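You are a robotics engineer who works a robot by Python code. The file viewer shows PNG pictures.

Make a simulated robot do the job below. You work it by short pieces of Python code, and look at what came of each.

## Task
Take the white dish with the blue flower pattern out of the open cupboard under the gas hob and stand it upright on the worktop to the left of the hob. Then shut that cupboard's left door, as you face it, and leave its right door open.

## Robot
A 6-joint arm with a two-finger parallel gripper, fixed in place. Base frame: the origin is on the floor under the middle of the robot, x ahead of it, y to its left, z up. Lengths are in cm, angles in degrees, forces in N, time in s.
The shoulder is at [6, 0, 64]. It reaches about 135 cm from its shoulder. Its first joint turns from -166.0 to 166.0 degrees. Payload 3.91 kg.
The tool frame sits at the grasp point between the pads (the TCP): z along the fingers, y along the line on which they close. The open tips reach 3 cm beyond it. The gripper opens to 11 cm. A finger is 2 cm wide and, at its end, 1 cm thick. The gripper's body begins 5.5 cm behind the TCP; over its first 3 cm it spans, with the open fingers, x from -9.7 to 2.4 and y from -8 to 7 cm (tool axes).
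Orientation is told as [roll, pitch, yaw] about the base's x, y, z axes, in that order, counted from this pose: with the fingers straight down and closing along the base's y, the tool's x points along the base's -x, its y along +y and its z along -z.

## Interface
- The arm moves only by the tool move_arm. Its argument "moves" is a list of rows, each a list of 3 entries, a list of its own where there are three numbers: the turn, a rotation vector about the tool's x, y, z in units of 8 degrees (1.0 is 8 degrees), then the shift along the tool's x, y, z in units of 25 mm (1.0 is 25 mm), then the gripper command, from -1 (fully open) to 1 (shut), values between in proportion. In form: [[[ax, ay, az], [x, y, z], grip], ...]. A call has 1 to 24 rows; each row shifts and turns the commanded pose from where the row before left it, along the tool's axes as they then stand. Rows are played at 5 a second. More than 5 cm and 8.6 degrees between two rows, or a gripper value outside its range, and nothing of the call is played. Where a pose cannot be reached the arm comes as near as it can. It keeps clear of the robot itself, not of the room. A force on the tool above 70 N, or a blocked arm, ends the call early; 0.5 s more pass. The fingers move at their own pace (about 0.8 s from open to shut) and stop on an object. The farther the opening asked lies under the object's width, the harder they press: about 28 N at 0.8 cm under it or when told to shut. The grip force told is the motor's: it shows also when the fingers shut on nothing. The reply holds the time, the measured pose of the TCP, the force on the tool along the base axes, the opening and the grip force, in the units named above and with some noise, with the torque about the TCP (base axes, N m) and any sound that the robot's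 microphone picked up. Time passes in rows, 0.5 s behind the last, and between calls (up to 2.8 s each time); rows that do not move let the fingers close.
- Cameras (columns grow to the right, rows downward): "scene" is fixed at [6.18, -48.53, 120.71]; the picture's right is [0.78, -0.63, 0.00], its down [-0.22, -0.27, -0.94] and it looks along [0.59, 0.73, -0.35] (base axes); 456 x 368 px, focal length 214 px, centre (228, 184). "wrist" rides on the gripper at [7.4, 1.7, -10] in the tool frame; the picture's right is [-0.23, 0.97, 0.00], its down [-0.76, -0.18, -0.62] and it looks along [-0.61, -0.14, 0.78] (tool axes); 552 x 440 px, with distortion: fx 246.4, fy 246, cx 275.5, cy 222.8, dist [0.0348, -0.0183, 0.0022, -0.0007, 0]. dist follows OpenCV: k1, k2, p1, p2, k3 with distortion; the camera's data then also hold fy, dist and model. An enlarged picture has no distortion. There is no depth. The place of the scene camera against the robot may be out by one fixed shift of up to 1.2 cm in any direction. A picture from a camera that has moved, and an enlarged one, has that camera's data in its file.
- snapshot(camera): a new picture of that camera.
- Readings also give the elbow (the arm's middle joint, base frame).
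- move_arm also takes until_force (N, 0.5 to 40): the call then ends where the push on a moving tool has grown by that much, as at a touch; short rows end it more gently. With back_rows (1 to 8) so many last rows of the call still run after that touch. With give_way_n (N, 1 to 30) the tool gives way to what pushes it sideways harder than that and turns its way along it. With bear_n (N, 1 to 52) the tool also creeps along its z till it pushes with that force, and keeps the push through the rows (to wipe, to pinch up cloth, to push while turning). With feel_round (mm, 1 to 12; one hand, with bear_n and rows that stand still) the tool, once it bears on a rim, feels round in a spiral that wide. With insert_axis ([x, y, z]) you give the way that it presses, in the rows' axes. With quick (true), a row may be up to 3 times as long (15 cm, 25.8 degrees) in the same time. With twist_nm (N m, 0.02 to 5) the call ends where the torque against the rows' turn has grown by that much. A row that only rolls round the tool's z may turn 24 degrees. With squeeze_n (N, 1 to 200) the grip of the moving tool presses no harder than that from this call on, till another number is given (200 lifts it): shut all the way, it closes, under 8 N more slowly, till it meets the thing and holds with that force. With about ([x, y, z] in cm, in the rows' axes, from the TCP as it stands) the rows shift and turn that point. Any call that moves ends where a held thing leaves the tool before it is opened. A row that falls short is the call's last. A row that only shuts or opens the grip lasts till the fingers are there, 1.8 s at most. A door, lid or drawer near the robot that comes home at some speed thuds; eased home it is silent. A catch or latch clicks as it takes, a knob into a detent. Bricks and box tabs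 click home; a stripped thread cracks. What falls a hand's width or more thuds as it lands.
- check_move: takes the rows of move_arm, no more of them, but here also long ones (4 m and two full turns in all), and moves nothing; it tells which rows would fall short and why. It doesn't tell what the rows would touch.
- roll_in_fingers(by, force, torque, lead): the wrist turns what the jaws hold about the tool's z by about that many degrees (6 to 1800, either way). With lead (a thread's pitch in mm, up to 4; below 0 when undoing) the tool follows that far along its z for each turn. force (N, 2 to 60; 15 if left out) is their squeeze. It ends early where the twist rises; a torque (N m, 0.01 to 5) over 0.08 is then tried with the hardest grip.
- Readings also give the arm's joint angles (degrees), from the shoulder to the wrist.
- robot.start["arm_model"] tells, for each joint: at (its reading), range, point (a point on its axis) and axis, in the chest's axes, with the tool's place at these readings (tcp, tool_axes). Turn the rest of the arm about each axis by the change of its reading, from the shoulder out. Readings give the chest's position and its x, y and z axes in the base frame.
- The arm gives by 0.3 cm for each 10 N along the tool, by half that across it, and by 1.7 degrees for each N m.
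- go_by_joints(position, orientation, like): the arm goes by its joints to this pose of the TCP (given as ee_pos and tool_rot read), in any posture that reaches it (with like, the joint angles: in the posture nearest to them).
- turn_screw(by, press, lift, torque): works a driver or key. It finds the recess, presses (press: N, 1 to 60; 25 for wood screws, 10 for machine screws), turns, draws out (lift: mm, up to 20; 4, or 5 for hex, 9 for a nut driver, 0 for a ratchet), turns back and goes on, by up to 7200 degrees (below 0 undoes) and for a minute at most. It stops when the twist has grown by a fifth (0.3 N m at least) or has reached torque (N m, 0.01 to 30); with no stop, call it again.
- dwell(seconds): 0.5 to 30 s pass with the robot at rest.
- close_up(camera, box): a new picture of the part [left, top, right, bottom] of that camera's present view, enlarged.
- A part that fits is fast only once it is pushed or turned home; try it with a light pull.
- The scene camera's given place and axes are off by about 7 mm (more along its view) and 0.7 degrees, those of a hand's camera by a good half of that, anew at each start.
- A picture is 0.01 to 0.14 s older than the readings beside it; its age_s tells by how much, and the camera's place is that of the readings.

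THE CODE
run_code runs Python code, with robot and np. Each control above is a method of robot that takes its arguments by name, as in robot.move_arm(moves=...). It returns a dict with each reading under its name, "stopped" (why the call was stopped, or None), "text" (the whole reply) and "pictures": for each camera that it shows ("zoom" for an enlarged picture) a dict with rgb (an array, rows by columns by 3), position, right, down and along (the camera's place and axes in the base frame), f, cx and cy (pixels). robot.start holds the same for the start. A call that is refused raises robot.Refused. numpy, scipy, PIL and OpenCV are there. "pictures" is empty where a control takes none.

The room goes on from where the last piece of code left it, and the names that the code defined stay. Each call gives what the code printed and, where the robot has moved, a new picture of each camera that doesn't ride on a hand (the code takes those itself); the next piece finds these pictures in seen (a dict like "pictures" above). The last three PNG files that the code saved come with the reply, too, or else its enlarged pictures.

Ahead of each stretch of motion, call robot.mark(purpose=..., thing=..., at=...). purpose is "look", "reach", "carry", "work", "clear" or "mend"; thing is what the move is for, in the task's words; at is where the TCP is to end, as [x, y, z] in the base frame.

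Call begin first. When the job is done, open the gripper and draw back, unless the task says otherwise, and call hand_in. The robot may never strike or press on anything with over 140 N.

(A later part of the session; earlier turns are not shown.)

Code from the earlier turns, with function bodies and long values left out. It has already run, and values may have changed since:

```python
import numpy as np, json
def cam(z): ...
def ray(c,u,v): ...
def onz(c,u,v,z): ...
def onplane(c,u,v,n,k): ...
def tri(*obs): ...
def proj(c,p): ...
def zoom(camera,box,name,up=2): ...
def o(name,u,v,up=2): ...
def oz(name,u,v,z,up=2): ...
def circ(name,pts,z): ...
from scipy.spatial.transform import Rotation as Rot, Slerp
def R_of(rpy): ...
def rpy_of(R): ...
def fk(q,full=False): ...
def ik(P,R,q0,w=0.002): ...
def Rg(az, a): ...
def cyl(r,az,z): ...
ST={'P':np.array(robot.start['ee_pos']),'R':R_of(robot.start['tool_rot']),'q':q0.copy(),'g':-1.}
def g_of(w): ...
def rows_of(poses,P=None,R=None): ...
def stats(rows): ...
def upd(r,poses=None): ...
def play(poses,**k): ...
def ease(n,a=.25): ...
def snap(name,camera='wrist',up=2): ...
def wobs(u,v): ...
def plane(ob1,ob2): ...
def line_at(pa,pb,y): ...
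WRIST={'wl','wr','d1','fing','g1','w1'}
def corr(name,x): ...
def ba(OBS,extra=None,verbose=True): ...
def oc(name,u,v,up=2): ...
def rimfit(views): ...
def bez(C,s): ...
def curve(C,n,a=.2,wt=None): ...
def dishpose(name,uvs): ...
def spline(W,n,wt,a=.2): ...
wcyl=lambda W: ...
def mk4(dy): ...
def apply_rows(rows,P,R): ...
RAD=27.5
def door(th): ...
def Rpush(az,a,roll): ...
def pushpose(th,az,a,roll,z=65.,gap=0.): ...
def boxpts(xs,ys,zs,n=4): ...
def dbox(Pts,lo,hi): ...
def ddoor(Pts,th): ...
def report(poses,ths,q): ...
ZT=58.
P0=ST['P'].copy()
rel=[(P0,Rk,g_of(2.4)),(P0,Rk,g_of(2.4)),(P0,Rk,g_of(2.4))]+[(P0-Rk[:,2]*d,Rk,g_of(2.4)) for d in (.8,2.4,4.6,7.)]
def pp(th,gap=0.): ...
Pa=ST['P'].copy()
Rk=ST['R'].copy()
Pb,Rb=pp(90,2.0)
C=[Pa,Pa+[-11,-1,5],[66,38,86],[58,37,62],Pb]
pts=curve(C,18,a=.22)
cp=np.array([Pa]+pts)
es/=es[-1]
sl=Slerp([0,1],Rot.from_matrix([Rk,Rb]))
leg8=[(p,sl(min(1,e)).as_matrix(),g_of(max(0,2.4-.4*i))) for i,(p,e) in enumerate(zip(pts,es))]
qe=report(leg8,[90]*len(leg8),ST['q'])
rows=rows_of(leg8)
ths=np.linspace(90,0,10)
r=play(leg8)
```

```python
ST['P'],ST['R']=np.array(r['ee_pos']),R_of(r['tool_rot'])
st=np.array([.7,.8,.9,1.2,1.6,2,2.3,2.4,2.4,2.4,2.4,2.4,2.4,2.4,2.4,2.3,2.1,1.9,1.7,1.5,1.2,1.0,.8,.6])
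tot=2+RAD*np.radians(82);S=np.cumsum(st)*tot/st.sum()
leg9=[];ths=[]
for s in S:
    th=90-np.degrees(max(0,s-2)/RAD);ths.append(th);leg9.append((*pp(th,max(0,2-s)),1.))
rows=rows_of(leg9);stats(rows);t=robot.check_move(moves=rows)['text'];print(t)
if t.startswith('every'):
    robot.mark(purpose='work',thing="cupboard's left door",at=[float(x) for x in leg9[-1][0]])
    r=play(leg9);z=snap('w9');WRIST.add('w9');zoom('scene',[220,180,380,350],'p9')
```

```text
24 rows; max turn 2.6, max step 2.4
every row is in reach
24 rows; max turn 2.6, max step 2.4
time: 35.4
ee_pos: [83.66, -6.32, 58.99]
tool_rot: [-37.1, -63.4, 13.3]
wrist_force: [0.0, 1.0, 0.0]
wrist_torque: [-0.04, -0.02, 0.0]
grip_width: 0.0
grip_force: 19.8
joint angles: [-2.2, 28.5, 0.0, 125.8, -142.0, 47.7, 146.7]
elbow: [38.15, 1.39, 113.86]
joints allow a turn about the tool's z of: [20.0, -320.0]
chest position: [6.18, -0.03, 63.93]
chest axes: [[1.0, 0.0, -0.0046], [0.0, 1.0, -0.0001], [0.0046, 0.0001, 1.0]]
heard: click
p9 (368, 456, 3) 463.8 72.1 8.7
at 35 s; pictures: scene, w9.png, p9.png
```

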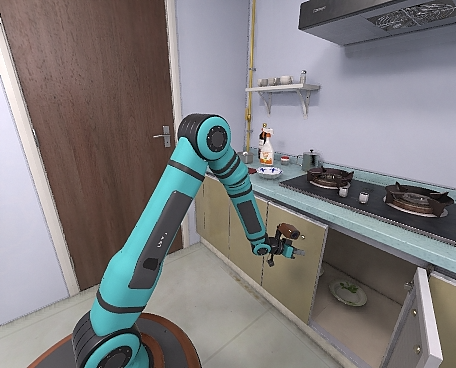

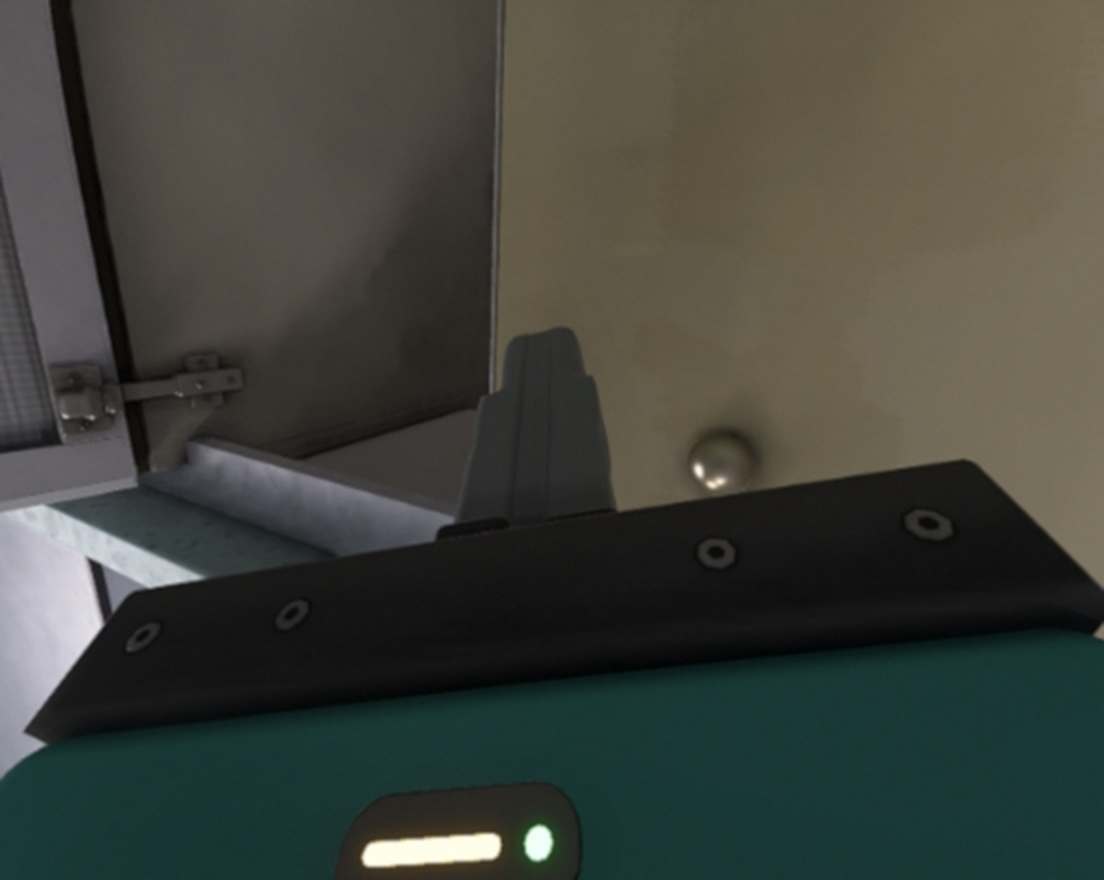

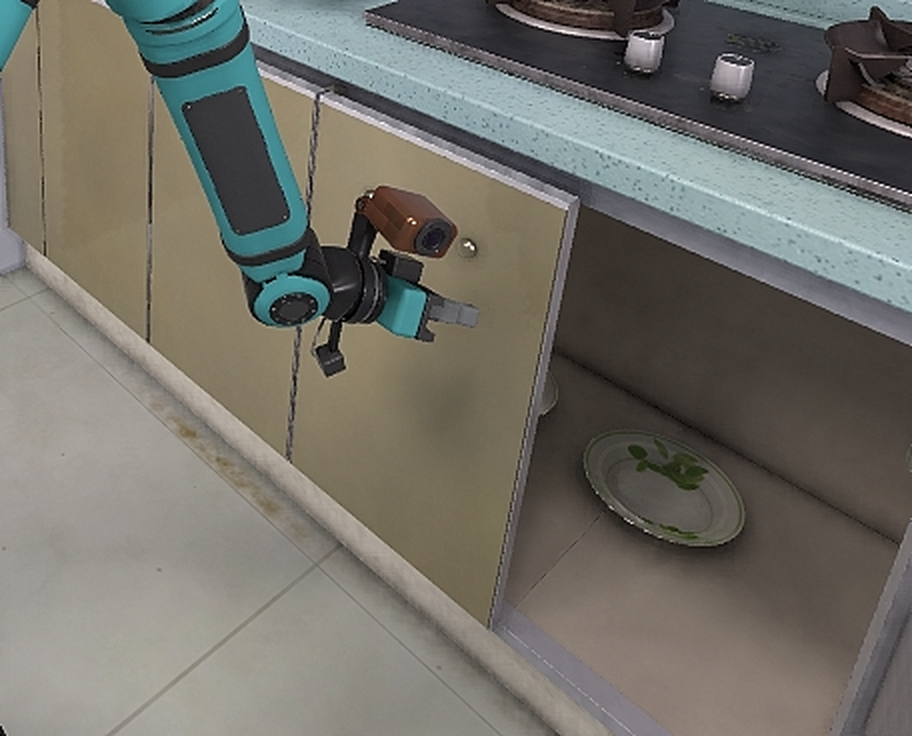

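```python
zoom('scene',[262,192,338,253],'e1');zoom('scene',[256,280,332,341],'e2')
```

```text
e1 (368, 456, 3) 1285.5 -204.0 -47.0
e2 (368, 456, 3) 1285.5 -168.0 -575.0
at 35 s; pictures: e1.png, e2.png
```

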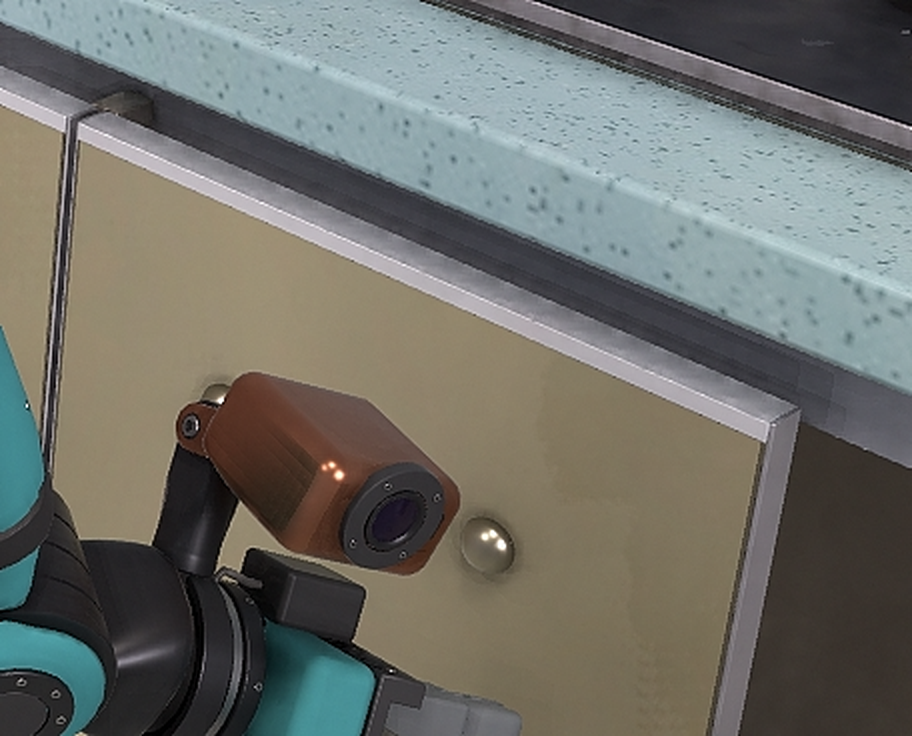

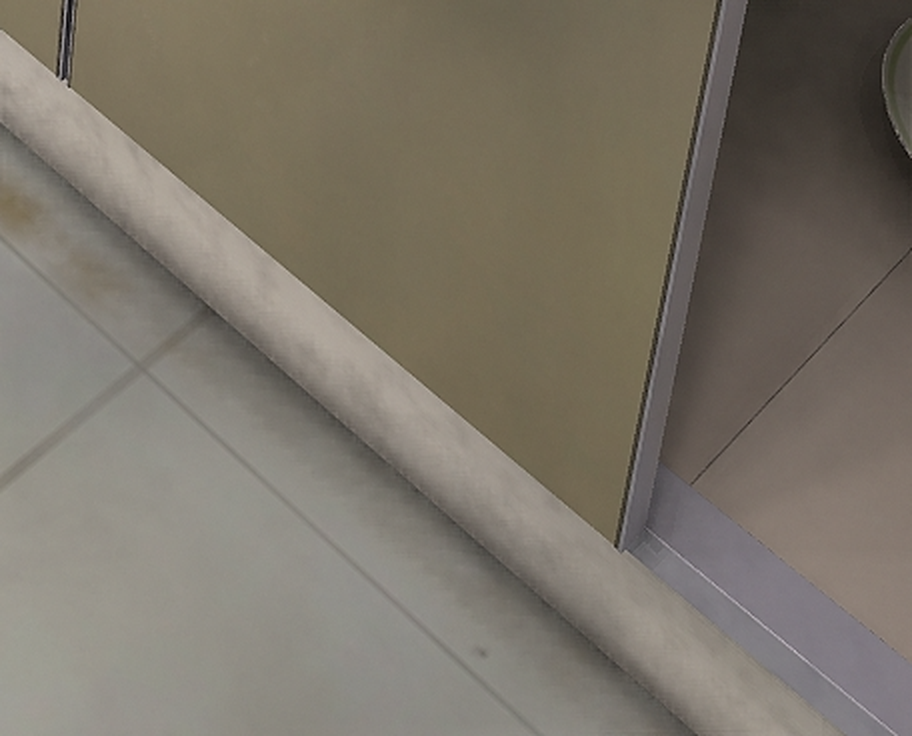

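```python
a=[onz(*oc('e1',*uv),71.5) for uv in [(2,106),(64,132),(80,139),(764,442)]];b=[onz(*oc('e2',*uv),11.3) for uv in [(2,31),(58,78),(72,88),(616,546)]]
print(a,b)
ang=np.degrees(np.arctan2(a[2][0]-a[3][0],a[2][1]-a[3][1]));angb=np.degrees(np.arctan2(b[2][0]-b[3][0],b[2][1]-b[3][1]));print('door angle',ang,angb)
if abs(ang)<1 and abs(angb)<1:
    ST['P'],ST['R']=np.array(r['ee_pos']),R_of(r['tool_rot'])
    Pe=ST['P']-ST['R'][:,2]*14
    leg10=[(ST['P']+(Pe-ST['P'])*e,ST['R'],1-2*min(1,(i+1)/5)) for i,e in enumerate(ease(7,.3))]
    t=robot.check_move(moves=rows_of(leg10))['text'];print(t)
    if t.startswith('every'):
        robot.mark(purpose='clear',thing="cupboard's left door",at=[float(x) for x in Pe])
        r=play(leg10);zoom('scene',[210,130,456,368],'end');zoom('scene',[220,140,320,220],'end2')
```

```text
[array([91.03, 24.76, 71.5 ]), array([91.17, 21.04, 71.5 ]), array([91.18, 20.08, 71.5 ]), array([ 91.29, -12.58,  71.5 ])] [array([91.76, 25.45, 11.3 ]), array([91.77, 21.24, 11.3 ]), array([91.86, 20.3 , 11.3 ]), array([ 91.9 , -12.53,  11.3 ])]
door angle -0.20011042728191908 -0.06453178464701582
every row is in reach
7 rows; max turn 0.0, max step 2.6
time: 37.3
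ee_pos: [72.01, -0.38, 63.77]
tool_rot: [-37.2, -63.3, 13.3]
wrist_force: [0.3, 0.6, -0.4]
wrist_torque: [-0.01, 0.0, 0.01]
grip_width: 11.0
grip_force: 0.1
joint angles: [-9.6, 17.5, 0.0, 137.8, -133.7, 50.5, 144.3]
elbow: [27.91, 3.72, 119.31]
joints allow a turn about the tool's z of: [20.0, -310.0]
chest position: [6.24, -0.13, 63.98]
chest axes: [[1.0, -0.0001, -0.0036], [0.0001, 1.0, -0.0004], [0.0036, 0.0004, 1.0]]
end (368, 456, 3) 331.3 103.5 83.5
end2 (368, 456, 3) 977.0 36.5 202.2
at 37 s; pictures: scene, end.png, end2.png
```

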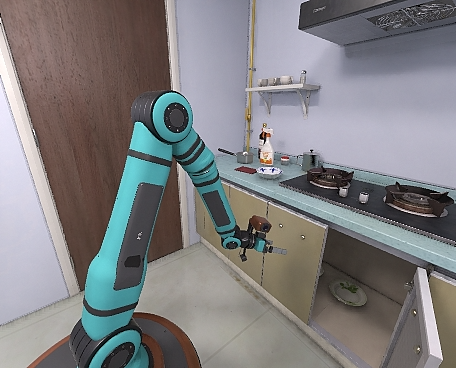

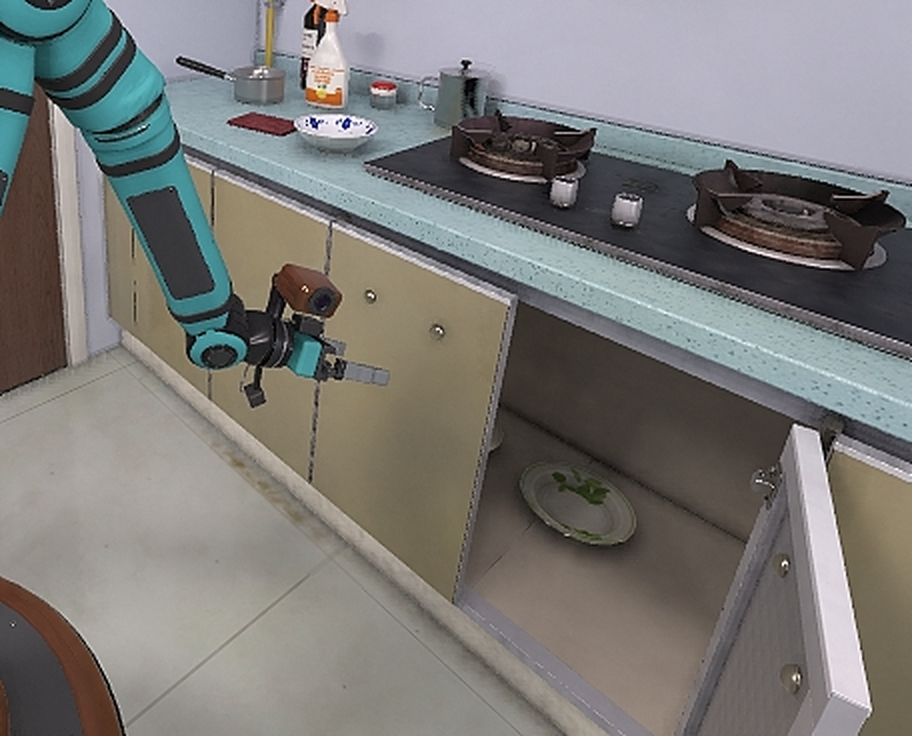

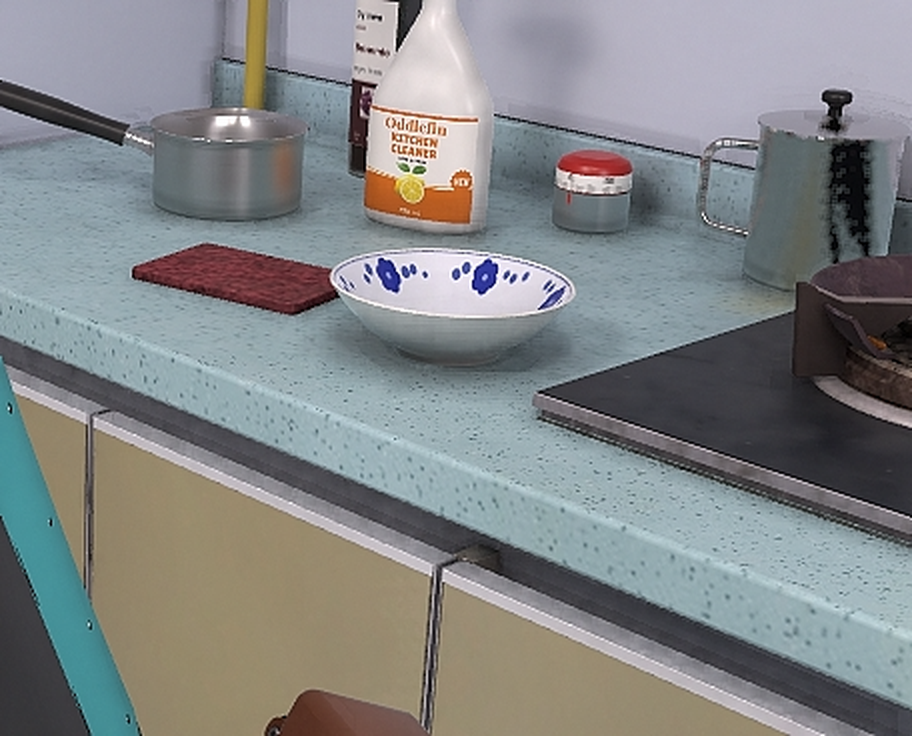

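Request:
hand_in()

```text
Handed in.
```

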